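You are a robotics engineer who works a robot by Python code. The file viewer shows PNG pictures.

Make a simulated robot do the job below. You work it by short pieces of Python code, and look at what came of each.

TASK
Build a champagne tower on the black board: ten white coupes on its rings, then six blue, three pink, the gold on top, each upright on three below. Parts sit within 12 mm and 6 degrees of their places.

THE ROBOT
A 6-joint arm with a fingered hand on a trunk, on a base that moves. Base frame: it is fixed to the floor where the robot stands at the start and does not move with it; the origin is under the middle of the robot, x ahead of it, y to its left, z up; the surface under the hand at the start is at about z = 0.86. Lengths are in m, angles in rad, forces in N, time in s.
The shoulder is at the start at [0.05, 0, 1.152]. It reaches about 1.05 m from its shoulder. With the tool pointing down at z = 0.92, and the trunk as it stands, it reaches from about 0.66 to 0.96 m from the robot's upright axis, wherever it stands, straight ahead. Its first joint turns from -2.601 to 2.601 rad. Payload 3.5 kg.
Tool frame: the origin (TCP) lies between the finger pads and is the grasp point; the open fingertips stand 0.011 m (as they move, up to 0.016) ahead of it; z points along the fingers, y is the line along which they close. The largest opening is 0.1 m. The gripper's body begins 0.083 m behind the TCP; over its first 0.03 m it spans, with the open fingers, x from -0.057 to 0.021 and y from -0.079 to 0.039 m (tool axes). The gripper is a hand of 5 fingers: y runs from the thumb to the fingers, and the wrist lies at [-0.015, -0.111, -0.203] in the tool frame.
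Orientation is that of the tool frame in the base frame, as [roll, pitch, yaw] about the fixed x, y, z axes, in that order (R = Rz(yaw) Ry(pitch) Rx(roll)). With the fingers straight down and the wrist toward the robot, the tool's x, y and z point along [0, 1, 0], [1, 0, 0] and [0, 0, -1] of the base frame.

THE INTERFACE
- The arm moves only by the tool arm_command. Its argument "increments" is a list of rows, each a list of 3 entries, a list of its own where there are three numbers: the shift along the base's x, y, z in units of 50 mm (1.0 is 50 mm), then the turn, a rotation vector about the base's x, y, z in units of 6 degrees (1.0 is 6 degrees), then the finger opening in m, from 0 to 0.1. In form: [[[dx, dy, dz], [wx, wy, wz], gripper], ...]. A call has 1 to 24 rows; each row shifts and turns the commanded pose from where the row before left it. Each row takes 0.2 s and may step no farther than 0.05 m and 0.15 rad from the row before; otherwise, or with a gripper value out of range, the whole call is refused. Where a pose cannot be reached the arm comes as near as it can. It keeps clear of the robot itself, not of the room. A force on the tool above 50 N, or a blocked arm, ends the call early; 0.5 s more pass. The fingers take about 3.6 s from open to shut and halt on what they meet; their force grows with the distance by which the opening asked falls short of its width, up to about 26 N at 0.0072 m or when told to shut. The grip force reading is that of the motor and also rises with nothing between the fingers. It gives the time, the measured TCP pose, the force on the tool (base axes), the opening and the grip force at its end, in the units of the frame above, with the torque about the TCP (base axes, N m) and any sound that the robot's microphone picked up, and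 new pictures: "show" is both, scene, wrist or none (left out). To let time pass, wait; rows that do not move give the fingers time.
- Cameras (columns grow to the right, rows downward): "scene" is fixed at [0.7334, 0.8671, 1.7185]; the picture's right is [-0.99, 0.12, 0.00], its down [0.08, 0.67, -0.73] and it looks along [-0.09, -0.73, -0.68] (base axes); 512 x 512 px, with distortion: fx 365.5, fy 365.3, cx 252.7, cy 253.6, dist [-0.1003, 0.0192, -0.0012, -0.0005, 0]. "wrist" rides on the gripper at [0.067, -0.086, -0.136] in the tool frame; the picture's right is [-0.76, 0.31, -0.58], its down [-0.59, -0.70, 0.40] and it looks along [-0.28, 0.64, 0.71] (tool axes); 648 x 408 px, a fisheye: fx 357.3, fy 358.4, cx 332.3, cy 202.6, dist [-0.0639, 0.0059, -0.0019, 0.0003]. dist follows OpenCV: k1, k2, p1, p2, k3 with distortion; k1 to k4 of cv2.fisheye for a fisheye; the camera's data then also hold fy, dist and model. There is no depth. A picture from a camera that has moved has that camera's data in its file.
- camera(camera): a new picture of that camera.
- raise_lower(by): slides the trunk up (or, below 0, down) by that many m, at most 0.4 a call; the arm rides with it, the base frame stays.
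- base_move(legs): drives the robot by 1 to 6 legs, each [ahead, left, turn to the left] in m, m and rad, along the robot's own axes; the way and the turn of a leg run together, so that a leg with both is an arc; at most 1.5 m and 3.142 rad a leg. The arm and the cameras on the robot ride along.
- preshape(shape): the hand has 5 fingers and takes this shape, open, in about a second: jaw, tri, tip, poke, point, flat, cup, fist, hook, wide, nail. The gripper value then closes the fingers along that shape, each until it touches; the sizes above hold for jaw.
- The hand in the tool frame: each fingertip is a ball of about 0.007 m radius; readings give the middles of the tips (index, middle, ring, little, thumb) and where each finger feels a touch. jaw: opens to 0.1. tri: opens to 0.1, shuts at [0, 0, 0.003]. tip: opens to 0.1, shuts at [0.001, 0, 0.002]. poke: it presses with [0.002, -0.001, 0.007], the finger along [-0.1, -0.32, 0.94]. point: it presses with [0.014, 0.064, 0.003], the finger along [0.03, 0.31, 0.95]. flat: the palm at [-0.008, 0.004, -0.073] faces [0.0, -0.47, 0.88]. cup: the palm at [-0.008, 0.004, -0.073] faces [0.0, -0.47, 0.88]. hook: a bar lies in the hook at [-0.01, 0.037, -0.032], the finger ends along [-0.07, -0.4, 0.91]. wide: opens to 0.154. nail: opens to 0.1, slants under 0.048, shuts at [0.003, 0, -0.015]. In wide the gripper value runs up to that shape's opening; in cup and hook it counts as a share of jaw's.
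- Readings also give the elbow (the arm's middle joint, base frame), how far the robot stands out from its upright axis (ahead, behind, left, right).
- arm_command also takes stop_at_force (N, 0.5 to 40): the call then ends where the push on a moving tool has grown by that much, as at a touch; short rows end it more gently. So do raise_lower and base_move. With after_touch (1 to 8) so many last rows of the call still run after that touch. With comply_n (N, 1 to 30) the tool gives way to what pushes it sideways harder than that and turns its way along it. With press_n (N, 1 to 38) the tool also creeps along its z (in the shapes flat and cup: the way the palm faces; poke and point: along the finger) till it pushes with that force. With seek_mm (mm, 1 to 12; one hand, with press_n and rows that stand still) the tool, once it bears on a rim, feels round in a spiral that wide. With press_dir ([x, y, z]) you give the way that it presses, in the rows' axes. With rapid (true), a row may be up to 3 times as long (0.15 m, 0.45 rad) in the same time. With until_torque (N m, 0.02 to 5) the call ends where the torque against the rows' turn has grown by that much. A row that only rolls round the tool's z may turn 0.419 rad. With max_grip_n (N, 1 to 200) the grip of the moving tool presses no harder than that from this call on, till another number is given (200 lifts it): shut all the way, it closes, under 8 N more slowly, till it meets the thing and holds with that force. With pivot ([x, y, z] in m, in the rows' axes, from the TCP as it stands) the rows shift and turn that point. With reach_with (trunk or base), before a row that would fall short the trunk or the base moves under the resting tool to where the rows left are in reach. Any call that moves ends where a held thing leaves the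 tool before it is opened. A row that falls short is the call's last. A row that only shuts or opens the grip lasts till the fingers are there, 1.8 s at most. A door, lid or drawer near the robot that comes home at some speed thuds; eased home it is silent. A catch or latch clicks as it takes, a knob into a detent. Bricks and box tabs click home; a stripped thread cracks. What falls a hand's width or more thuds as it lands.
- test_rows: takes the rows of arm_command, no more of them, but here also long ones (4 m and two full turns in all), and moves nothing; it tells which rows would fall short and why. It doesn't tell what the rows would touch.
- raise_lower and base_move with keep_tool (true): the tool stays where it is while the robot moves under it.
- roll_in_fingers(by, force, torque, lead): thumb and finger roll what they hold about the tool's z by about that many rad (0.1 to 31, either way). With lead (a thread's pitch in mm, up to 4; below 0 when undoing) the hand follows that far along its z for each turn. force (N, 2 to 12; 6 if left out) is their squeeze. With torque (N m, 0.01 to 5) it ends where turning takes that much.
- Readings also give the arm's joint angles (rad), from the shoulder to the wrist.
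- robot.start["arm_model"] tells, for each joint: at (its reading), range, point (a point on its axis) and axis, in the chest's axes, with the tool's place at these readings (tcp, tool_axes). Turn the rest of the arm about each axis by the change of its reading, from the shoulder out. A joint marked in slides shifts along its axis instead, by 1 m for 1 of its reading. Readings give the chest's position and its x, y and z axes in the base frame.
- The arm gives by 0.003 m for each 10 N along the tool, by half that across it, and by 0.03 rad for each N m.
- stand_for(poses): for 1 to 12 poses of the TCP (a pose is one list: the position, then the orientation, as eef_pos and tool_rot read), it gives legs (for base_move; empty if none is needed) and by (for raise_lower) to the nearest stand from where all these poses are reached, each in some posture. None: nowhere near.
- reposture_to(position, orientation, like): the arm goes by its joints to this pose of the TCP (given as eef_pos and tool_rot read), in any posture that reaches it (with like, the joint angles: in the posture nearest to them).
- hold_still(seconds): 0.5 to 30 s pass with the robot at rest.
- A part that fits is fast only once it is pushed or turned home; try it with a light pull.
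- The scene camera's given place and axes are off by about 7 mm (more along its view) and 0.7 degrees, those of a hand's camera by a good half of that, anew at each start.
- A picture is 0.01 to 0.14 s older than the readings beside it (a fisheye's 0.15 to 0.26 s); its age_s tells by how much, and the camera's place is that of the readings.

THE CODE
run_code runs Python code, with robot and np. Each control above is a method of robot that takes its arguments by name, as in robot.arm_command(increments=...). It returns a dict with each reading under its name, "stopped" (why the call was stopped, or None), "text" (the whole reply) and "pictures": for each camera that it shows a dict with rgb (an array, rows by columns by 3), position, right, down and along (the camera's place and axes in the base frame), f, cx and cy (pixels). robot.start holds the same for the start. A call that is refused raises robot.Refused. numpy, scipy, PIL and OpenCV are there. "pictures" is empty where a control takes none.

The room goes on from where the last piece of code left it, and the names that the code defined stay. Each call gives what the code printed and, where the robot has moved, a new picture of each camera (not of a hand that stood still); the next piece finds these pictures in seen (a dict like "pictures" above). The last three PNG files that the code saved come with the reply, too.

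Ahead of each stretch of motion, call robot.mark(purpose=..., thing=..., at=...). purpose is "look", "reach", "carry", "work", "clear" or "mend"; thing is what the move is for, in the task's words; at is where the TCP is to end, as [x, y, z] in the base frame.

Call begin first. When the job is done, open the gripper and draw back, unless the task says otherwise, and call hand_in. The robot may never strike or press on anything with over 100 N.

Request:
begin()

```text
The code runs in /workdir/runs/start0.
time_s: 0.0
eef_pos: [0.6117, -0.4207, 1.1265]
tool_rot: [3.138, 0.0, 1.57]
ft_force: [0.3, -0.5, 0.9]
ft_torque: [0.0, 0.02, 0.0]
finger_gap: 0.0999
grip_force: 0.0
shape: jaw
fingertips: [[0.0055, 0.0548, -0.0001], [-0.011, 0.057, 0.0037], [-0.0272, 0.0577, -0.0007], [-0.0434, 0.0532, -0.021], [0.0005, -0.0577, 0.0036]]
joint angles: [0.768, 1.845, 0.0, 0.171, 0.443, -1.368, -0.752]
elbow: [0.4325, -0.3651, 1.3025]
trunk travel left (down, up): [-0.647, 0.063]
robot x, y, heading: [-0.0021, -0.0003, 0.002]
stands out: [0.682, 0.31, 0.31, 0.489]
chest position: [-0.0015, -0.0007, 1.1515]
chest axes: [[1.0, 0.0, 0.0008], [0.0, 1.0, 0.0003], [-0.0008, -0.0003, 1.0]]
at 0 s; pictures: scene, wrist
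```

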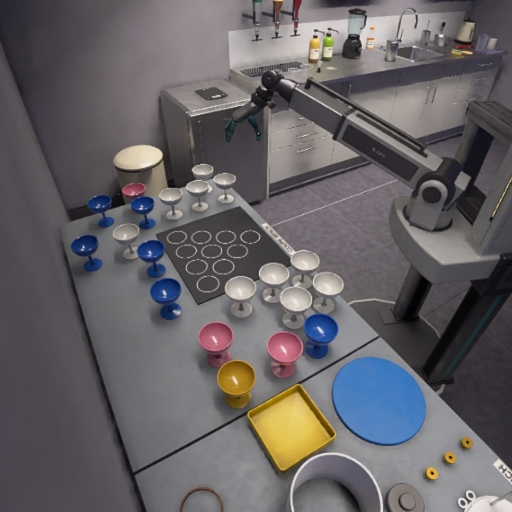

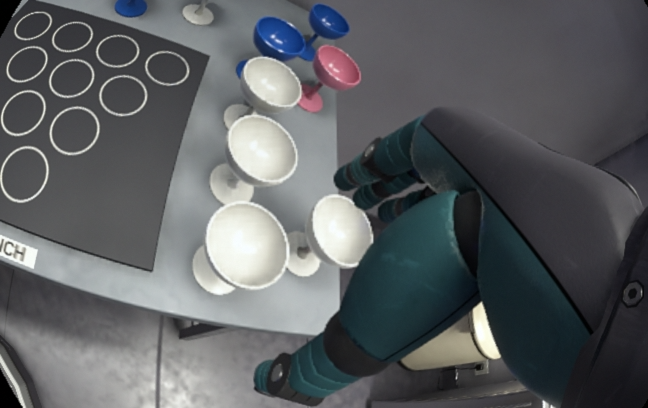

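```python
import cv2, json
from PIL import Image
s=robot.start
for k,v in s.items():
    if k!='pictures' and k!='text': print(k,v)
for c,p in s['pictures'].items():
    print(c,{k:v for k,v in p.items() if k!='rgb'})
im=s['pictures']['scene']['rgb']
Image.fromarray(im[140:430,50:360]).resize((1240,1160),Image.LANCZOS).save('a.png')
Image.fromarray(s['pictures']['wrist']['rgb']).resize((1296,816),Image.LANCZOS).save('b.png')
print([m for m in dir(robot) if not m.startswith('_')])
```

```text
stopped None
time_s 0.0
eef_pos [0.6117, -0.4207, 1.1265]
tool_rot [3.138, 0.0, 1.57]
ft_force [0.3, -0.5, 0.9]
ft_torque [0.0, 0.02, 0.0]
finger_gap 0.0999
grip_force 0.0
shape jaw
fingertips [[0.0055, 0.0548, -0.0001], [-0.011, 0.057, 0.0037], [-0.0272, 0.0577, -0.0007], [-0.0434, 0.0532, -0.021], [0.0005, -0.0577, 0.0036]]
joint angles [0.768, 1.845, 0.0, 0.171, 0.443, -1.368, -0.752]
elbow [0.4325, -0.3651, 1.3025]
trunk travel left (down, up) [-0.647, 0.063]
robot x, y, heading [-0.0021, -0.0003, 0.002]
stands out [0.682, 0.31, 0.31, 0.489]
chest position [-0.0015, -0.0007, 1.1515]
chest axes [[1.0, 0.0, 0.0008], [0.0, 1.0, 0.0003], [-0.0008, -0.0003, 1.0]]
arm_model {'at': [0.76847, 1.84481, 0.0, 0.17139, 0.44296, -1.36799, -0.75241], 'range': [[-2.56563, 2.56563], [0.66323, 2.40855], [0.0, 0.0], [0.0, 0.33161], [-2.86234, 2.86234], [-2.00713, 2.00713], [-3.00197, 3.00197]], 'point': [[0.0508, 0.0003, -0.1297], [0.0509, 0.0003, 0.0003], [0.3002, -0.2405, 0.0975], [0.4327, -0.3685, 0.1492], [0.4327, -0.3685, 0.1492], [0.5019, -0.4354, 0.1762], [0.5411, -0.4354, 0.1244]], 'axis': [[-0.0008, -0.0003, -1.0], [-0.695, -0.719, 0.0008], [0.0, 0.0, 0.0], [0.6924, -0.669, 0.2702], [0.6924, -0.669, 0.2702], [-0.5449, -0.7303, -0.4119], [0.6027, 0.0004, -0.798]], 'slides': [False, False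, False, True, False, False, False], 'tcp': [0.6133, -0.4203, -0.0266], 'tool_axes': [[-0.0006, 1.0, 0.0], [1.0, 0.0006, 0.0011], [0.0011, 0.0, -1.0]]}
scene {'position': array([0.7334, 0.8671, 1.7185]), 'right': array([-0.9929,  0.1187,  0.    ]), 'down': array([ 0.0806,  0.6737, -0.7346]), 'along': array([-0.0872, -0.7294, -0.6785]), 'f': 365.5, 'cx': 252.7, 'cy': 253.6, 'fy': 365.3, 'dist': array([-0.1003,  0.0192, -0.0012, -0.0005,  0.    ]), 'model': 'radial', 'age_s': 0.026}
wrist {'position': array([ 0.526 , -0.353 ,  1.2623]), 'right': array([ 0.3046, -0.7565,  0.5787]), 'down': array([-0.7026, -0.5887, -0.3997]), 'along': array([ 0.6431, -0.2849, -0.7109]), 'f': 357.3, 'cx': 332.3, 'cy': 202.6, 'fy': 358.4, 'dist': array([-0.0639,  0.0059, -0.0019,  0.0003]), 'model': 'fisheye', 'age_s': 0.188}
['Refused', 'start']
at 0 s; pictures: a.png, b.png
```

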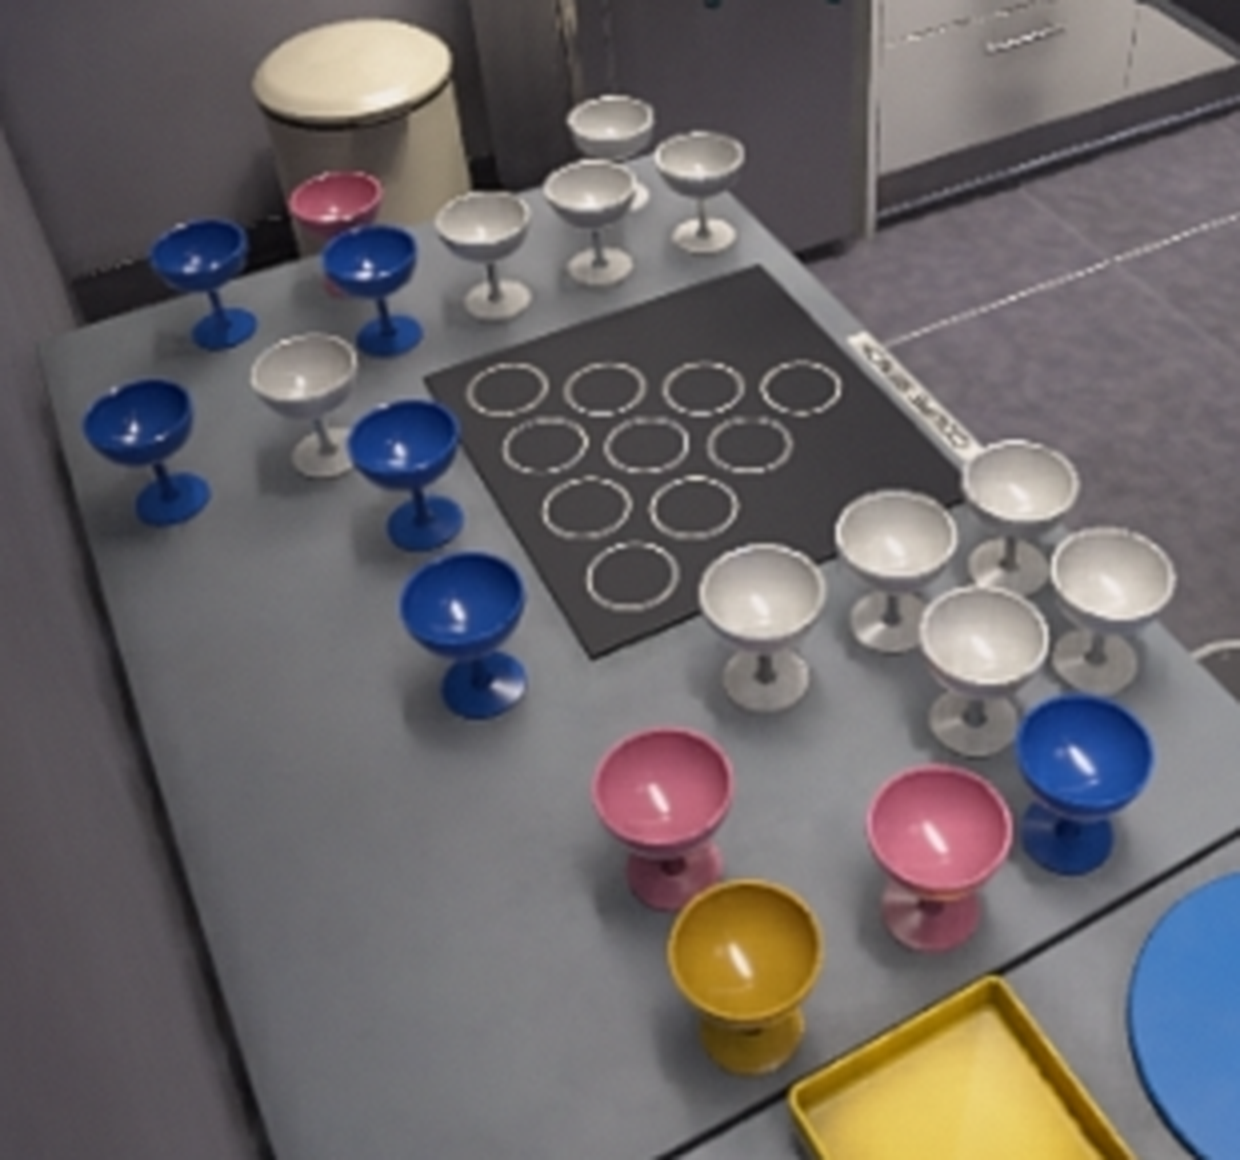

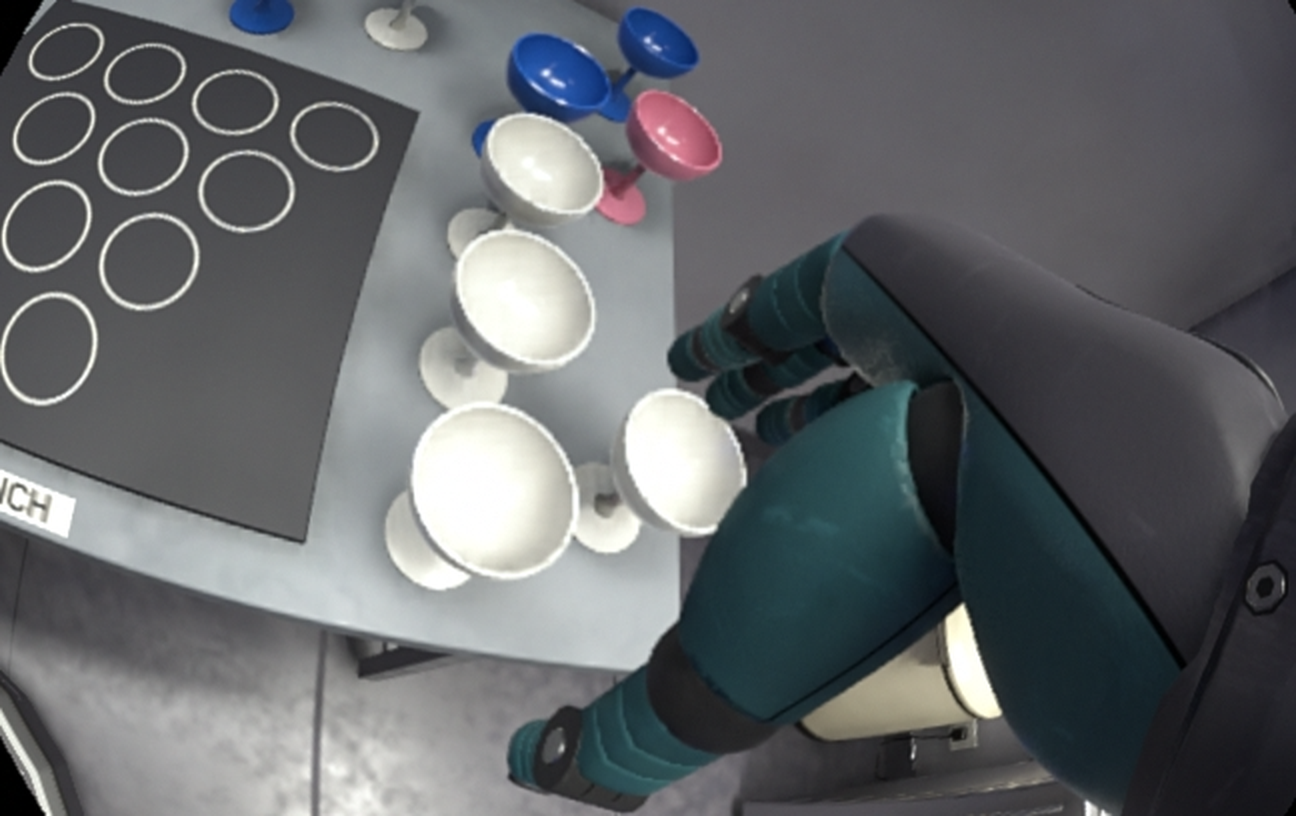

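```python
from scipy.spatial.transform import Rotation as Rot
from scipy.optimize import least_squares
from scipy import ndimage as ndi
def camR(c): return np.array([c['right'],c['down'],c['along']],float)
def proj(c,P):
    P=np.atleast_2d(np.asarray(P,float))
    Q=(P-c['position'])@camR(c).T
    d=c['dist']
    if c['model']=='fisheye':
        r=np.hypot(Q[:,0],Q[:,1])+1e-12; th=np.arctan2(r,Q[:,2])
        td=th*(1+d[0]*th**2+d[1]*th**4+d[2]*th**6+d[3]*th**8)
        x=Q[:,0]/r*td;y=Q[:,1]/r*td
    else:
        a=Q[:,0]/Q[:,2];b=Q[:,1]/Q[:,2];r2=a*a+b*b
        k=1+d[0]*r2+d[1]*r2**2+d[4]*r2**3
        x=a*k+2*d[2]*a*b+d[3]*(r2+2*a*a);y=b*k+d[2]*(r2+2*b*b)+2*d[3]*a*b
    return np.c_[c['f']*x+c['cx'],c['fy']*y+c['cy']]
def ray(c,uv):
    uv=np.atleast_2d(np.asarray(uv,float))
    K=np.array([[c['f'],0,c['cx']],[0,c['fy'],c['cy']],[0,0,1]])
    if c['model']=='fisheye': n=cv2.fisheye.undistortPoints(uv[:,None,:].copy(),K,np.array(c['dist'],float))[:,0]
    else: n=cv2.undistortPoints(uv[:,None,:].copy(),K,np.array(c['dist'],float))[:,0]
    v=np.c_[n,np.ones(len(n))]@camR(c)
    return v/np.linalg.norm(v,axis=1)[:,None]
def onz(c,uv,z):
    v=ray(c,uv);t=(z-c['position'][2])/v[:,2]
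    return c['position']+v*t[:,None]
def tri(cs,uvs):
    A=np.zeros((3,3));b=np.zeros(3)
    for c,uv in zip(cs,uvs):
        v=ray(c,uv)[0];M=np.eye(3)-np.outer(v,v);A+=M;b+=M@c['position']
    P=np.linalg.solve(A,b)
    return P,[np.round(proj(c,P)[0]-uv,1) for c,uv in zip(cs,uvs)]
np.set_printoptions(precision=4,suppress=True,linewidth=160)
S0=s['pictures']['scene'];W0=s['pictures']['wrist']
sa=lambda u,v:np.array([(u+.5)/4-.5+50,(v+.5)/4-.5+140])
wa=lambda u,v:np.array([(u+.5)/2-.5,(v+.5)/2-.5])
ringS=[(507,389),(604,388),(703,388),(801,388),(545,446),(646,445),(750,445),(587,507),(694,507),(632,575)]
ringW=[(334,136),(246,190),(149,261),(49,348),(235,102),(143,156),(46,226),(145,73),(54,128),(66,51)]
for a,b in zip(ringS,ringW):
    print(tri([S0,W0],[sa(*a),wa(*b)]),onz(S0,sa(*a),.863),onz(W0,wa(*b),.863))
print('rims')
for a,b in [((699,155),(495,489)),((590,187),(524,299)),((482,219),(543,164)),((611,119),(684,462)),((369,252),(563,71)),((336,197),(678,130)),((198,247),(660,38))]:
    print(tri([S0,W0],[sa(*a),wa(*b)]))
print('feet')
for a,b in [((703,234),(436,537)),((600,265),(463,370)),((497,298),(484,238)),((328,452),(396,28)),((425,522),(262,12))]:
    print(tri([S0,W0],[sa(*a),wa(*b)]))
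```

```text
(array([ 0.8903, -0.1727,  0.8665]), [array([-0.5, -0.4]), array([-1.2,  0.8])]) [[ 0.889  -0.1748  0.863 ]] [[ 0.8964 -0.1713  0.863 ]]
(array([ 0.8011, -0.1614,  0.8669]), [array([-0.2, -0.1]), array([-0.4,  0.3])]) [[ 0.8008 -0.1655  0.863 ]] [[ 0.8047 -0.1595  0.863 ]]
(array([ 0.7113, -0.1506,  0.8664]), [array([0., 0.]), array([ 0.1, -0. ])]) [[ 0.7113 -0.1547  0.863 ]] [[ 0.7128 -0.1489  0.863 ]]
(array([ 0.622 , -0.1398,  0.8662]), [array([0.4, 0.1]), array([ 0.8, -0.7])]) [[ 0.6228 -0.1441  0.863 ]] [[ 0.6214 -0.1379  0.863 ]]
(array([ 0.8544, -0.0892,  0.8678]), [array([-0.5, -0.3]), array([-1.1,  0.8])]) [[ 0.8532 -0.0928  0.863 ]] [[ 0.8611 -0.086   0.863 ]]
(array([ 0.7656, -0.078 ,  0.8683]), [array([-0.1, -0. ]), array([-0.2,  0.1])]) [[ 0.7655 -0.0836  0.863 ]] [[ 0.7692 -0.0743  0.863 ]]
(array([ 0.6755, -0.0671,  0.8681]), [array([0.1, 0. ]), array([ 0.3, -0.2])]) [[ 0.6756 -0.0729  0.863 ]] [[ 0.677  -0.0634  0.863 ]]
(array([ 0.8184, -0.0064,  0.8704]), [array([-0.6, -0.3]), array([-1.1,  0.8])]) [[ 0.8172 -0.0125  0.863 ]] [[0.8264 0.0002 0.863 ]]
(array([0.7293, 0.0047, 0.87  ]), [array([-0.2, -0.1]), array([-0.4,  0.3])]) [[ 0.7286 -0.002   0.863 ]] [[0.7339 0.0111 0.863 ]]
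(array([0.7831, 0.0765, 0.8719]), [array([-0.5, -0.2]), array([-0.7,  0.5])]) [[0.7822 0.069  0.863 ]] [[0.7907 0.0864 0.863 ]]
rims
(array([ 0.6942, -0.412 ,  0.9508]), [array([0.1, 0.1]), array([ 0.5, -0.3])])
(array([ 0.8046, -0.3696,  0.9501]), [array([-0.2, -0.2]), array([-0.9,  0.6])])
(array([ 0.9073, -0.3233,  0.9535]), [array([-0.5, -0.5]), array([-1.7,  1. ])])
(array([ 0.7824, -0.5042,  0.9474]), [array([-0.2, -0.2]), array([-1. ,  0.6])])
(array([ 1.0096, -0.2805,  0.9566]), [array([-0.8, -1. ]), array([-2.6,  1.4])])
(array([ 1.0531, -0.3841,  0.9548]), [array([-0.7, -1.2]), array([-2.8,  1.3])])
(array([ 1.1735, -0.3138,  0.9557]), [array([-0.8, -1.3]), array([-2.5,  1.2])])
feet
(array([ 0.6941, -0.4123,  0.8554]), [array([0.3, 0.1]), array([ 0.8, -0.7])])
(array([ 0.8033, -0.3685,  0.8574]), [array([-0.1, -0.1]), array([-0.4,  0.3])])
(array([ 0.906 , -0.3203,  0.8623]), [array([-0.5, -0.4]), array([-1.4,  0.9])])
(array([ 1.0468, -0.1114,  0.8639]), [array([-0.9, -0.8]), array([-2. ,  1.2])])
(array([ 0.9542, -0.0115,  0.8653]), [array([-1. , -0.6]), array([-1.8,  1.2])])
at 0 s; pictures: none, as the robot has not moved
```

```python
def avgpic(name,n=6):
    ps=[robot.camera(camera=name)['pictures'][name] for i in range(n)]
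    c=dict(ps[-1]); c['rgb']=np.mean([p['rgb'].astype(float) for p in ps],0)
    print(name,np.std(ps[0]['rgb'].astype(float)-ps[1]['rgb']))
    return c
S0=avgpic('scene');W0=avgpic('wrist')
def crop(c,x0,y0,x1,y1,k,name,curves=(),gam=1):
    im=np.clip(c['rgb'][y0:y1,x0:x1],0,255)
    im=(255*(im/255.)**gam).astype(np.uint8)
    im=cv2.resize(im,None,fx=k,fy=k,interpolation=cv2.INTER_CUBIC)
    for cv in curves:
        col=(0,255,0)
        if isinstance(cv,tuple): cv,col=cv
        q=(np.asarray(cv)-[x0,y0]+.5)*k-.5
        for u,v in q:
            if np.isfinite(u) and abs(u)<1e4 and abs(v)<1e4: cv2.circle(im,(int(round(u)),int(round(v))),1,col,-1)
    Image.fromarray(im).save(name)
crop(S0,60,155,250,290,7,'a.png')
crop(W0,180,0,390,300,4,'b.png')
crop(S0,190,240,350,415,7,'c.png')
print(robot.camera(camera='scene')['text'])
```

```text
scene 1.0822191345660037
wrist 4.784002662761441
taken
at 0 s; pictures: a.png, b.png, c.png
```

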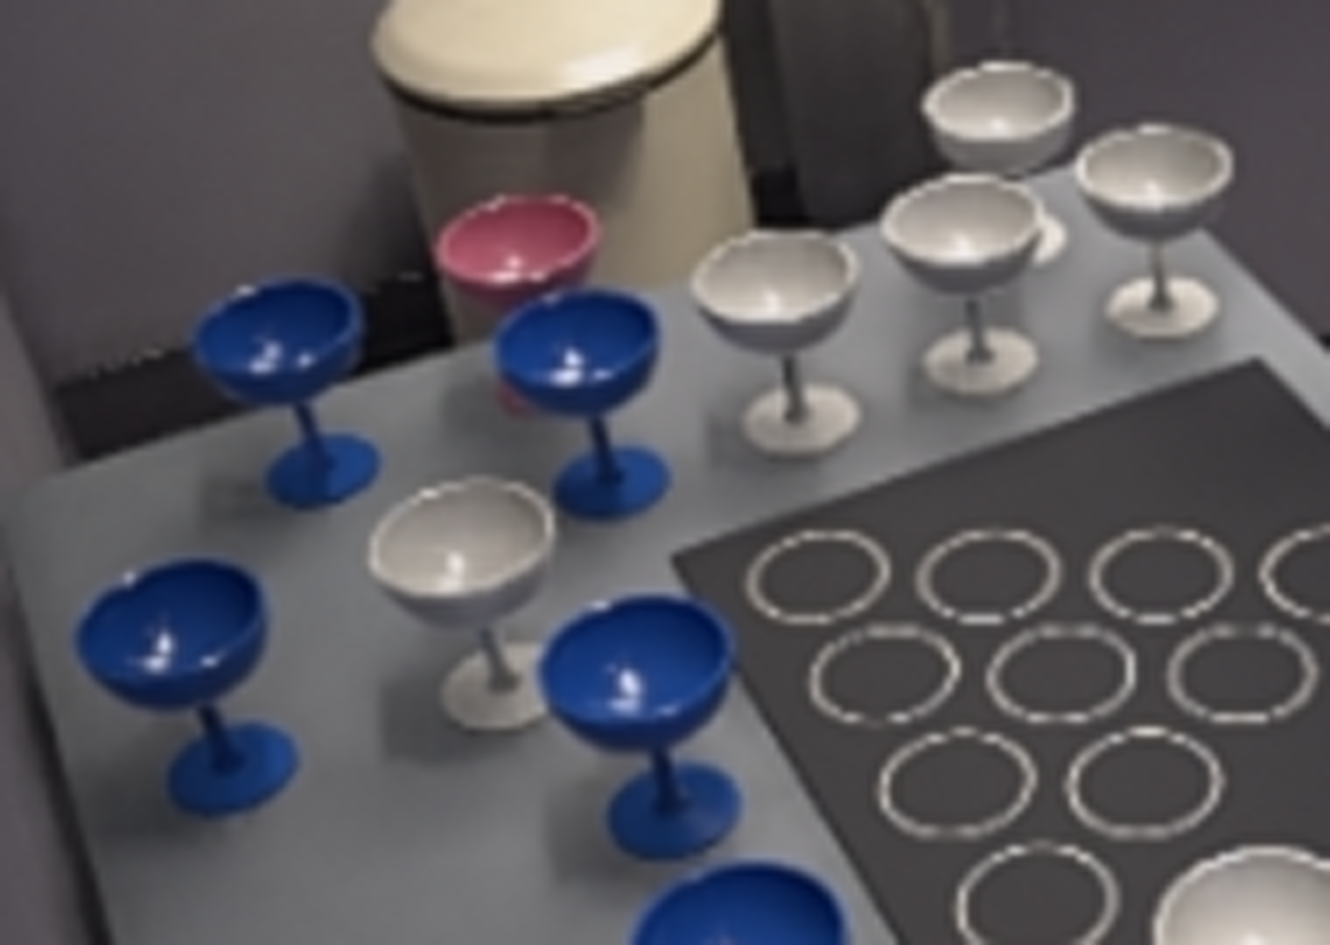

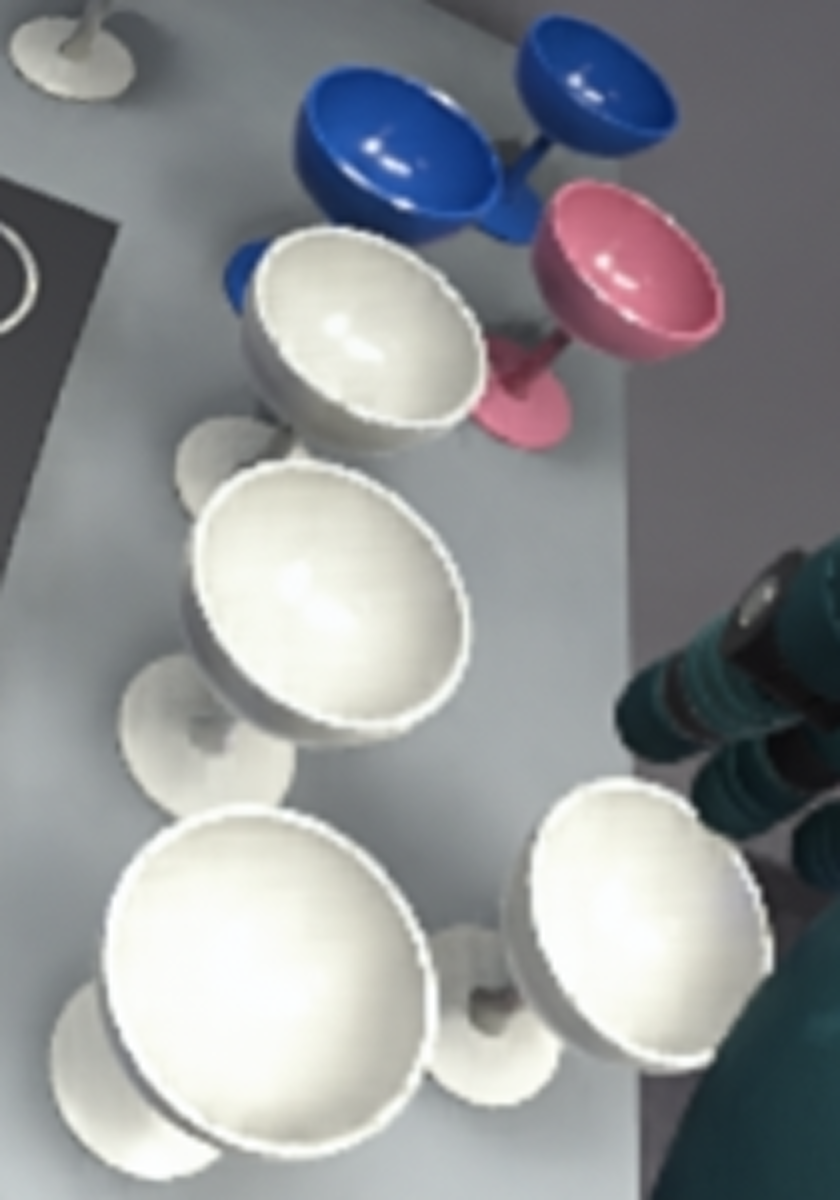

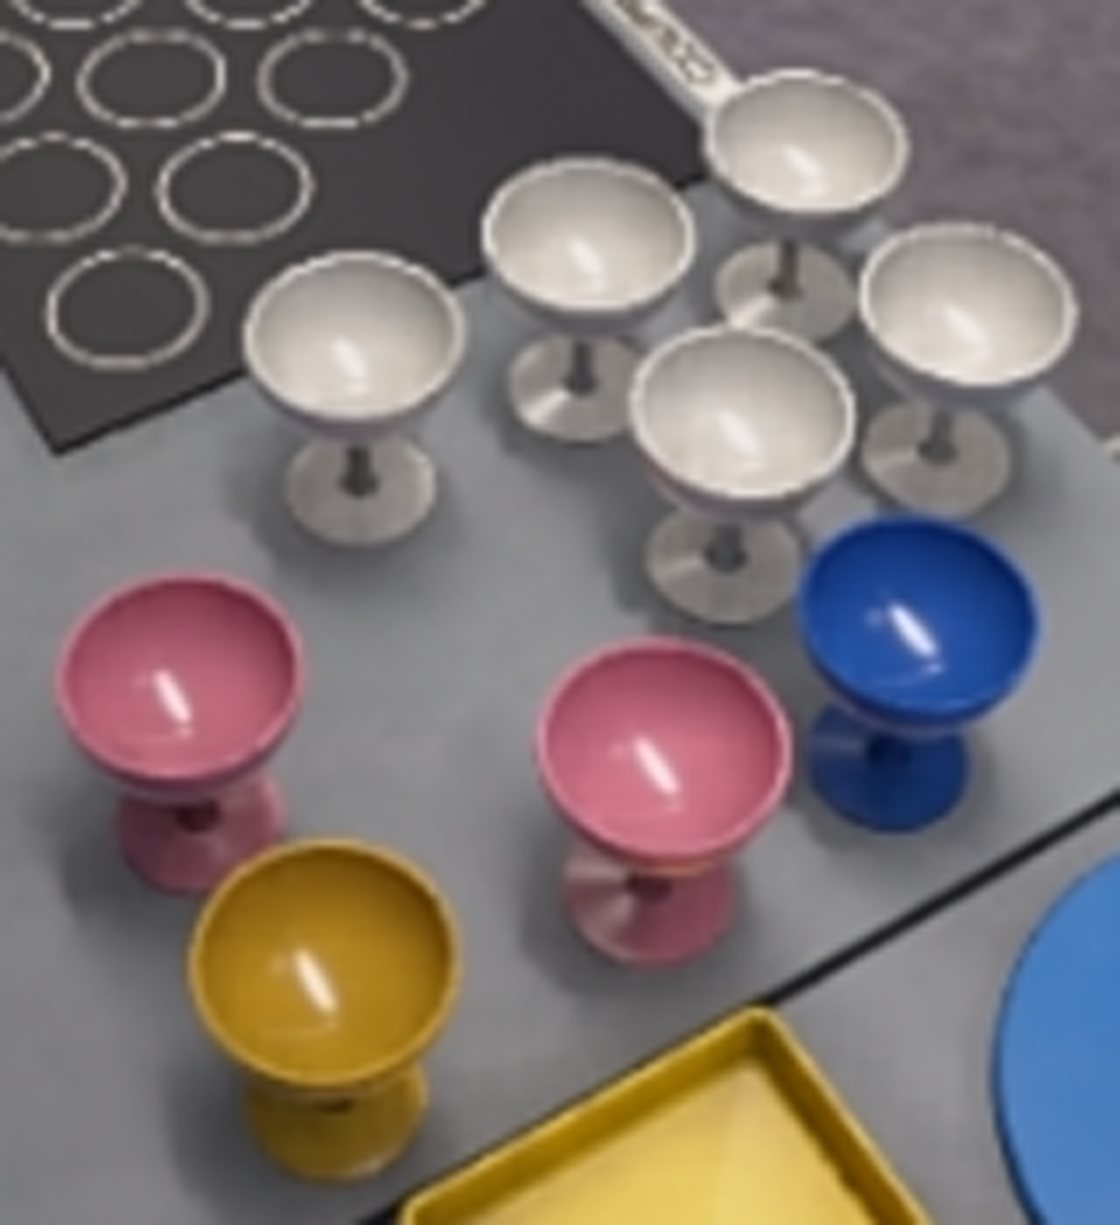

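```python
picks=dict(w0=(699,155),w1=(590,187),w2=(482,219),w3=(611,119),w4=(304,367),w5=(762,587),w6=(896,533),w7=(1020,478),w8=(1112,570),w9=(984,634),
 b0=(369,252),b1=(198,247),b2=(138,414),b3=(403,436),b4=(462,596),b5=(1085,750),p0=(336,197),p1=(663,785),p2=(939,827),g=(745,948))
def circ(c,r,n=72,R=None):
    a=np.arange(n)*2*np.pi/n
    P=np.c_[r*np.cos(a),r*np.sin(a),0*a]
    if R is not None: P=P@R.T
    return np.asarray(c)+P
def samp(img,uv):
    return np.stack([ndi.map_coordinates(img[...,k],[uv[...,1],uv[...,0]],order=1,mode='nearest') for k in range(3)],-1)
def normals(q):
    t=np.roll(q,-1,0)-np.roll(q,1,0);t/=np.linalg.norm(t,axis=1)[:,None]
    n=np.c_[t[:,1],-t[:,0]]
    if np.mean(np.sum(n*(q-q.mean(0)),1))<0:n=-n
    return n
def ridge(c,C,r,w=3,n=72):
    q=proj(c,circ(C,r,n));nn=normals(q);ts=np.arange(-w,w+.01,.2)
    pr=samp(c['rgb'].astype(float),q[:,None]+nn[:,None]*ts[None,:,None]).mean(-1)
    pr=ndi.gaussian_filter1d(pr,2,axis=1,mode='nearest')
    k=pr.argmax(1);H,W=c['rgb'].shape[:2]
    p=q+nn*ts[k][:,None]
    ok=(k>1)&(k<len(ts)-2)&(pr.max(1)-np.maximum(pr[:,0],pr[:,-1])>15)&(p[:,0]>2)&(p[:,1]>2)&(p[:,0]<W-3)&(p[:,1]<H-3)
    return p,ok
def cres(c,pts,C,r):
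    P=onz(c,pts,C[2]);a=np.arctan2(P[:,1]-C[1],P[:,0]-C[0])
    f=lambda a:proj(c,np.c_[C[0]+r*np.cos(a),C[1]+r*np.sin(a),0*a+C[2]])
    q=f(a);t=f(a+.01)-f(a-.01);t/=np.linalg.norm(t,axis=1)[:,None]
    return (pts-q)[:,1]*t[:,0]-(pts-q)[:,0]*t[:,1]
ringobs={}
for nm,c,L,f in (('S',S0,ringS,sa),('W',W0,ringW,wa)):
    for i,uv in enumerate(L):
        C=onz(c,f(*uv),.863)[0];r=.036
        for it in range(3):
            p,ok=ridge(c,C,r,2.5 if nm=='S' else 3)
            o=least_squares(lambda x:cres(c,p[ok],[x[0],x[1],.863],x[2]),[C[0],C[1],r],loss='soft_l1',f_scale=.3)
            C[:2]=o.x[:2];r=o.x[2]
        ringobs[nm,i]=p[ok]
        print(nm,i,C,round(r,4),ok.sum(),np.std(o.fun).round(2))
cur=[]
for k,uv in picks.items():
    C=onz(S0,sa(*uv),.955)[0];print(k,C)
    cur+= [proj(S0,circ(C,.044)),proj(S0,circ(C-[0,0,.093],.032))]
crop(S0,60,155,350,415,4,'a.png',cur)
```

```text
S 0 [ 0.8889 -0.1751  0.863 ] 0.0344 72 0.12
S 1 [ 0.8003 -0.165   0.863 ] 0.0344 72 0.13
S 2 [ 0.7113 -0.1549  0.863 ] 0.0345 72 0.14
S 3 [ 0.623  -0.1452  0.863 ] 0.0344 72 0.16
S 4 [ 0.8535 -0.0942  0.863 ] 0.0343 69 0.18
S 5 [ 0.765  -0.0842  0.863 ] 0.0343 72 0.21
S 6 [ 0.6762 -0.0741  0.863 ] 0.0342 70 0.17
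S 7 [ 0.8178 -0.0128  0.863 ] 0.0344 72 0.21
S 8 [ 0.729  -0.0027  0.863 ] 0.0343 72 0.15
S 9 [0.7825 0.0689 0.863 ] 0.0344 72 0.14
W 0 [ 0.8978 -0.1704  0.863 ] 0.036 72 0.12
W 1 [ 0.8054 -0.1589  0.863 ] 0.036 72 0.09
W 2 [ 0.7135 -0.1472  0.863 ] 0.036 72 0.09
W 3 [ 0.6211 -0.1356  0.863 ] 0.0361 63 0.11
W 4 [ 0.8623 -0.0844  0.863 ] 0.0361 72 0.12
W 5 [ 0.7699 -0.0728  0.863 ] 0.0361 72 0.09
W 6 [ 0.6778 -0.0612  0.863 ] 0.0361 67 0.04
W 7 [0.8268 0.0019 0.863 ] 0.0362 72 0.11
W 8 [0.7342 0.0134 0.863 ] 0.0361 72 0.08
W 9 [0.7911 0.0884 0.863 ] 0.0362 72 0.11
w0 [ 0.6948 -0.4057  0.955 ]
w1 [ 0.8032 -0.3599  0.955 ]
w2 [ 0.905 -0.317  0.955]
w3 [ 0.781  -0.4886  0.955 ]
w4 [ 1.0434 -0.1124  0.955 ]
w5 [0.6865 0.1769 0.955 ]
w6 [0.5846 0.1358 0.955 ]
w7 [0.4817 0.0896 0.955 ]
w8 [0.4373 0.1909 0.955 ]
w9 [0.5403 0.2381 0.955 ]
b0 [ 1.0065 -0.2757  0.955 ]
b1 [ 1.1691 -0.3059  0.955 ]
b2 [ 1.1726 -0.0679  0.955 ]
b3 [ 0.9524 -0.0147  0.955 ]
b4 [0.8964 0.1612 0.955 ]
b5 [0.4958 0.341  0.955 ]
p0 [ 1.049  -0.3749  0.955 ]
p1 [0.7633 0.3351 0.955 ]
p2 [0.5983 0.3856 0.955 ]
g [0.7223 0.452  0.955 ]
at 0 s; pictures: a.png
```

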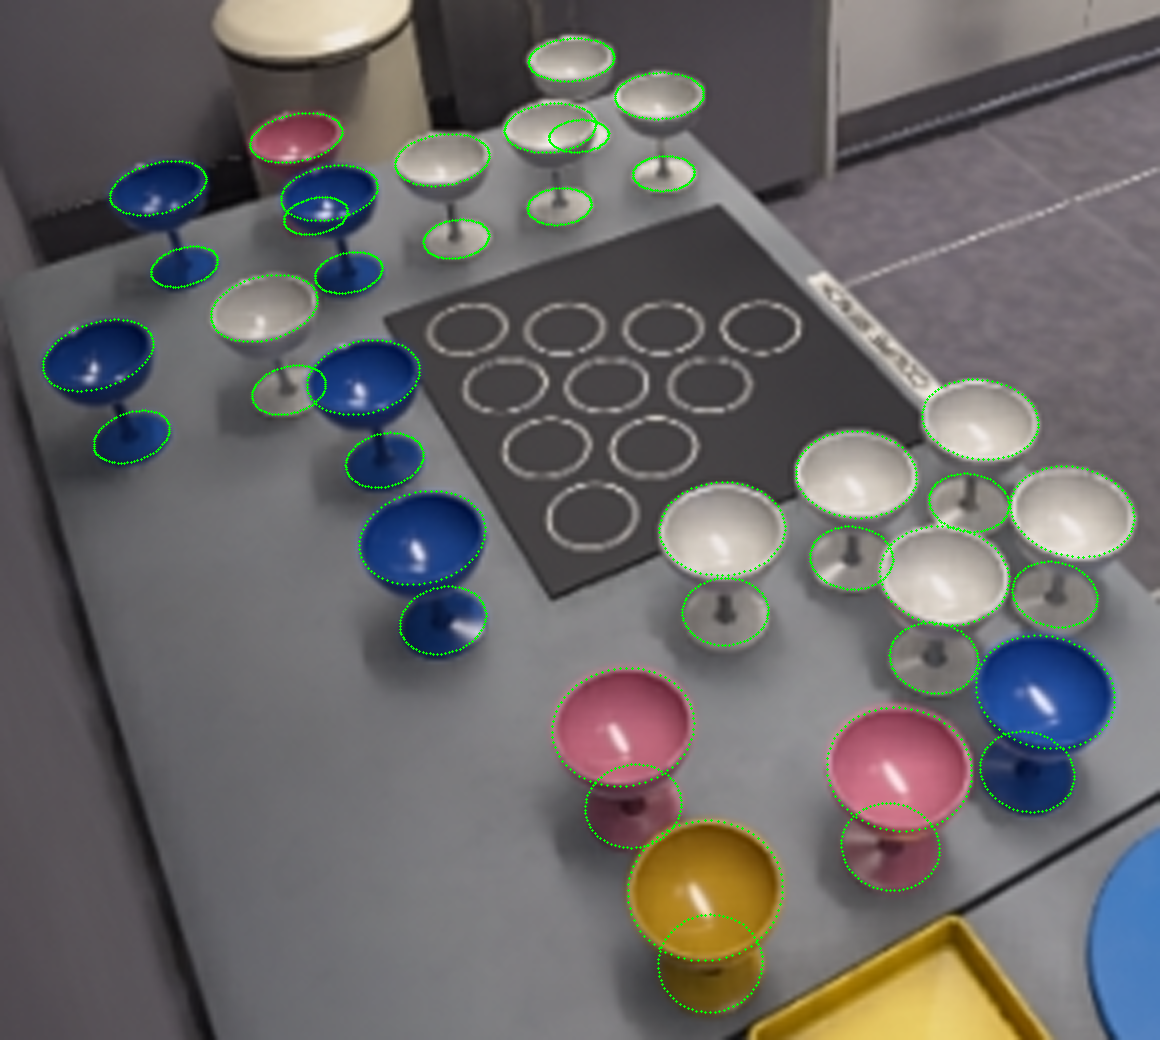

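```python
names=list(picks)
M=dict(zt=.86,H=.095,R=.044,D=.04,e=2.,rf=.032,zb=.865,lx=.766,ly=-.078,lth=-.12,sp=.0905,rr=.035)
pos={k:onz(S0,sa(*picks[k]),.955)[0][:2] for k in names}
dS=np.zeros(6);dW=np.zeros(6)
def toolR(r): return Rot.from_euler('xyz',r['tool_rot']).as_matrix()
def corr(c,d):
    # d: shift and rotation in the camera's own axes
    Rc=camR(c).T;U,_,Vt=np.linalg.svd(Rc);Rc=U@Vt
    o=dict(c);o['position']=c['position']+Rc@d[:3]
    Rn=Rc@Rot.from_rotvec(d[3:]).as_matrix()
    o['right'],o['down'],o['along']=Rn.T
    return o
def CC(c): return corr(c,dW if c['model']=='fisheye' else dS)
LAT=np.array([(1.5,-1),(.5,-1),(-.5,-1),(-1.5,-1),(1,0),(0,0),(-1,0),(.5,1),(-.5,1),(0,2)])*[1,np.sqrt(3)/2]
def rings(M):
    c,s_=np.cos(M['lth']),np.sin(M['lth'])
    return np.array([M['lx'],M['ly']])+M['sp']*LAT@np.array([[c,s_],[-s_,c]])
_a=np.arange(60)*2*np.pi/60
def bowlpts(M):
    t=np.linspace(0,1.45,10)
    r=M['R']*np.cos(t)**(2/M['e']);d=M['D']*np.sin(t)**(2/M['e'])
    return np.stack([np.outer(r,np.cos(_a)),np.outer(r,np.sin(_a)),np.outer(-d,1+0*_a)],-1).reshape(-1,3)
def footpts(M):
    return np.r_[circ([0,0,-M['H']],M['rf'],60),circ([0,0,-M['H']+.002],M['rf'],60)]
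def stempts(M):
    return np.r_[circ([0,0,-M['H']+.003],.007,12),circ([0,0,-M['D']],.007,12)]
def hull(q,step=2.):
    h=cv2.convexHull(q.astype(np.float32))[:,0].astype(float)
    h=np.r_[h,h[:1]];L=np.r_[0,np.cumsum(np.linalg.norm(np.diff(h,axis=0),axis=1))]
    n=int(np.clip(L[-1]/step,24,90));t=np.arange(n)*L[-1]/n
    return np.c_[np.interp(t,L,h[:,0]),np.interp(t,L,h[:,1])]
def edges(c,q,w,mask=None,thr=5):
    nn=normals(q);ts=np.arange(-w,w+.01,.2)
    pr=samp(c['rgb'].astype(float),q[:,None]+nn[:,None]*ts[None,:,None])
    g=np.linalg.norm(ndi.gaussian_filter1d(pr,2.5,axis=1,order=1,mode='nearest'),axis=-1)*5
    k=g.argmax(1);p=q+nn*ts[k][:,None];H,W=c['rgb'].shape[:2]
    ok=(k>1)&(k<len(ts)-2)&(g.max(1)>thr*1.7)&(p[:,0]>4)&(p[:,1]>4)&(p[:,0]<W-5)&(p[:,1]<H-5)
    if mask is not None:
        ii=np.clip(np.round(q).astype(int),0,[W-1,H-1]);ok&=mask[ii[:,1],ii[:,0]]==0
    return p[ok],nn[ok]
def visible(c,C):
    Q=(np.asarray(C)-c['position'])@camR(c).T
    if Q[2]<=0 or np.arctan2(np.hypot(Q[0],Q[1]),Q[2])>1.2: return False
    u=proj(c,C)[0];H,W=c['rgb'].shape[:2]
    return -30<u[0]<W+30 and -30<u[1]<H+30
def observe(c,cups,w=2.5,mask0=None):
    # c: corrected camera; cups: name->rim centre; returns list of (name,part,pts,normals)
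    H,W=c['rgb'].shape[:2]
    mask=np.zeros((H,W),np.uint8) if mask0 is None else mask0.astype(np.uint8).copy()
    parts=[]
    for k,C in cups.items():
        for part,P,cz in (('b',bowlpts(M),-.01),('s',stempts(M),-.06),('f',footpts(M),-.095)):
            if visible(c,C+[0,0,cz]): parts.append((np.linalg.norm(C+[0,0,cz]-c['position'])+(0 if part=='b' else .03),k,part,proj(c,C+P)))
    parts.sort(key=lambda t:t[0]);out=[]
    for d,k,part,q in parts:
        h=hull(q)
        if part!='s':
            p,n=edges(c,h,w,mask)
            if len(p)>5: out.append((k,part,p,n))
        hp=np.round(h).astype(np.int32);cv2.fillPoly(mask,[hp],1);cv2.polylines(mask,[hp],True,1,int(2*w+1))
    return out
def sres(c,P,p,n): return np.sum(p*n,1)-(proj(c,P)@n.T).max(0)
hm0=np.zeros((408,648),np.uint8)
cv2.fillPoly(hm0,[np.array([(328,175),(420,100),(500,110),(648,160),(648,408),(245,408),(245,360),(320,315),(340,265),(368,235),(345,205)],np.int32)],1)
views=[dict(c=S0,rings={i:ringobs['S',i] for i in range(10)},mask=None,cups=names),dict(c=W0,rings={i:ringobs['W',i] for i in range(10)},mask=hm0,cups=names)]
def bundle(keys,usecups=True):
    global dS,dW
    x0=np.r_[dS,dW,[M[k] for k in keys],np.concatenate([pos[k] for k in names])]
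    nk=len(keys)
    def f(x):
        m=dict(M);m.update(zip(keys,x[12:12+nk]));pp=dict(zip(names,x[12+nk:].reshape(-1,2)))
        r=[x[:3]/[.005,.005,.008],x[3:6]/.008,x[6:9]/[.003,.003,.004],x[9:12]/.005,[(m['zt']-.86)/.005]]
        rg=rings(m);B=bowlpts(m);F=footpts(m)
        for v in views:
            c=corr(v['c'],x[6:12] if v['c']['model']=='fisheye' else x[:6])
            for i,p in v['rings'].items(): r.append(cres(c,p[::2],[*rg[i],m['zb']],m['rr'])/.4)
            if usecups:
              for k,part,p,n in v['obs']:
                e=sres(c,np.r_[pp[k],m['zt']+m['H']]+(B if part=='b' else F),p,n)
                r.append(e/np.sqrt(1+(e/.5)**2)**.5/1.)
        return np.concatenate(r)
    o=least_squares(f,x0,x_scale=.001,max_nfev=15)
    x=o.x;dS=x[:6].copy();dW=x[6:12].copy();M.update(zip(keys,x[12:12+nk]));pos.update(zip(names,x[12+nk:].reshape(-1,2).copy()))
    sd=np.sqrt(np.diag(np.linalg.pinv(o.jac.T@o.jac)))
    print('rms',np.std(o.fun),'dS',dS,'dW',dW,'\nsd',sd[:12],{k:(round(M[k],4),round(sd[12+i],4)) for i,k in enumerate(keys)})
import time;t=time.time()
bundle(['zb','lx','ly','lth','sp','rr'],False)
M['zt']=M['zb']-.004
pos={k:onz(CC(S0),sa(*picks[k]),M['zt']+M['H'])[0][:2] for k in names}
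for w in (4,2.5,2):
    for v in views: v['obs']=observe(CC(v['c']),{k:np.r_[pos[k],M['zt']+M['H']] for k in v['cups']},w if v['c']['model']=='fisheye' else min(w,2),v['mask'])
    bundle(['zb','lx','ly','lth','sp','rr','zt','H','R','D','e','rf'])
print(time.time()-t)
def outl(c,cups):
    return [hull(proj(c,C+P)) for C in cups for P in (bowlpts(M),footpts(M)) if visible(c,C)]
cups0=[np.r_[pos[k],M['zt']+M['H']] for k in names]
crop(S0,60,155,350,415,4,'a.png',outl(CC(S0),cups0)+[(o[2],(255,0,0)) for o in views[0]['obs']])
crop(W0,100,0,390,300,4,'b.png',outl(CC(W0),cups0)+[(o[2],(255,0,0)) for o in views[1]['obs']])
for k in names: print(k,pos[k])
print(rings(M))
```

```text
rms 0.3508640920336199 dS [-0.0002 -0.0025 -0.0026  0.0072  0.0049  0.0064] dW [-0.0008  0.0002  0.0009 -0.002   0.0028 -0.008 ] 
sd [0.004  0.0038 0.0072 0.0019 0.0027 0.0027 0.0028 0.0029 0.0036 0.0022 0.0016 0.0025] {'zb': (np.float64(0.8766), np.float64(0.0041)), 'lx': (np.float64(0.7578), np.float64(0.0032)), 'ly': (np.float64(-0.087), np.float64(0.0029)), 'lth': (np.float64(-0.1224), np.float64(0.0034)), 'sp': (np.float64(0.089), np.float64(0.0005)), 'rr': (np.float64(0.0344), np.float64(0.0002))}
rms 0.43433973088865874 dS [-0.0005 -0.0027 -0.007   0.0036  0.0043  0.0067] dW [-0.0019  0.0015  0.0039 -0.0016  0.003  -0.008 ] 
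sd [0.004  0.0033 0.007  0.0015 0.0025 0.0025 0.0028 0.0028 0.0032 0.0021 0.0016 0.0024] {'zb': (np.float64(0.8715), np.float64(0.0031)), 'lx': (np.float64(0.7598), np.float64(0.0031)), 'ly': (np.float64(-0.0864), np.float64(0.0029)), 'lth': (np.float64(-0.1222), np.float64(0.0033)), 'sp': (np.float64(0.0894), np.float64(0.0005)), 'rr': (np.float64(0.0346), np.float64(0.0002)), 'zt': (np.float64(0.8652), np.float64(0.0032)), 'H': (np.float64(0.098), np.float64(0.0007)), 'R': (np.float64(0.0434), np.float64(0.0003)), 'D': (np.float64(0.0451), np.float64(0.0013)), 'e': (np.float64(1.8961), np.float64(0.0827)), 'rf': (np.float64(0.0316), np.float64(0.0002))}
rms 0.41963847728297676 dS [-0.0005 -0.0026 -0.0069  0.0038  0.0044  0.0067] dW [-0.0018  0.0014  0.0038 -0.0017  0.003  -0.0082] 
sd [0.004  0.0033 0.007  0.0015 0.0025 0.0025 0.0028 0.0028 0.0032 0.0021 0.0016 0.0024] {'zb': (np.float64(0.8717), np.float64(0.0031)), 'lx': (np.float64(0.7596), np.float64(0.0031)), 'ly': (np.float64(-0.0865), np.float64(0.0029)), 'lth': (np.float64(-0.1222), np.float64(0.0033)), 'sp': (np.float64(0.0894), np.float64(0.0005)), 'rr': (np.float64(0.0346), np.float64(0.0002)), 'zt': (np.float64(0.865), np.float64(0.0032)), 'H': (np.float64(0.0984), np.float64(0.0007)), 'R': (np.float64(0.0434), np.float64(0.0003)), 'D': (np.float64(0.0453), np.float64(0.0014)), 'e': (np.float64(1.9011), np.float64(0.083)), 'rf': (np.float64(0.0317), np.float64(0.0002))}
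rms 0.404602092399925 dS [-0.0005 -0.0025 -0.0068  0.0039  0.0044  0.0067] dW [-0.0018  0.0014  0.0038 -0.0018  0.003  -0.0082] 
sd [0.004  0.0033 0.007  0.0015 0.0025 0.0025 0.0028 0.0028 0.0032 0.0021 0.0016 0.0024] {'zb': (np.float64(0.8716), np.float64(0.0031)), 'lx': (np.float64(0.7596), np.float64(0.0031)), 'ly': (np.float64(-0.0865), np.float64(0.0029)), 'lth': (np.float64(-0.1222), np.float64(0.0033)), 'sp': (np.float64(0.0894), np.float64(0.0005)), 'rr': (np.float64(0.0346), np.float64(0.0002)), 'zt': (np.float64(0.8651), np.float64(0.0032)), 'H': (np.float64(0.0983), np.float64(0.0007)), 'R': (np.float64(0.0435), np.float64(0.0003)), 'D': (np.float64(0.0459), np.float64(0.0014)), 'e': (np.float64(1.8645), np.float64(0.0771)), 'rf': (np.float64(0.0317), np.float64(0.0002))}
17.94454264640808
w0 [ 0.6875 -0.4122]
w1 [ 0.7961 -0.371 ]
w2 [ 0.8988 -0.3273]
w3 [ 0.7725 -0.4992]
w4 [ 1.0404 -0.1189]
w5 [0.6831 0.1766]
w6 [0.5803 0.1338]
w7 [0.4768 0.0903]
w8 [0.4332 0.1922]
w9 [0.5366 0.2362]
b0 [ 0.9993 -0.2843]
b1 [ 1.1642 -0.3178]
b2 [ 1.1696 -0.0747]
b3 [ 0.9483 -0.0197]
b4 [0.8935 0.1605]
b5 [0.4942 0.3428]
p0 [ 1.0456 -0.3858]
p1 [0.7616 0.3363]
p2 [0.5947 0.3837]
g [0.7218 0.4507]
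[[ 0.8832 -0.1797]
 [ 0.7945 -0.1688]
 [ 0.7058 -0.1579]
 [ 0.6171 -0.147 ]
 [ 0.8483 -0.0974]
 [ 0.7596 -0.0865]
 [ 0.6709 -0.0756]
 [ 0.8134 -0.0151]
 [ 0.7247 -0.0042]
 [ 0.7784  0.0671]]
at 0 s; pictures: a.png, b.png
```

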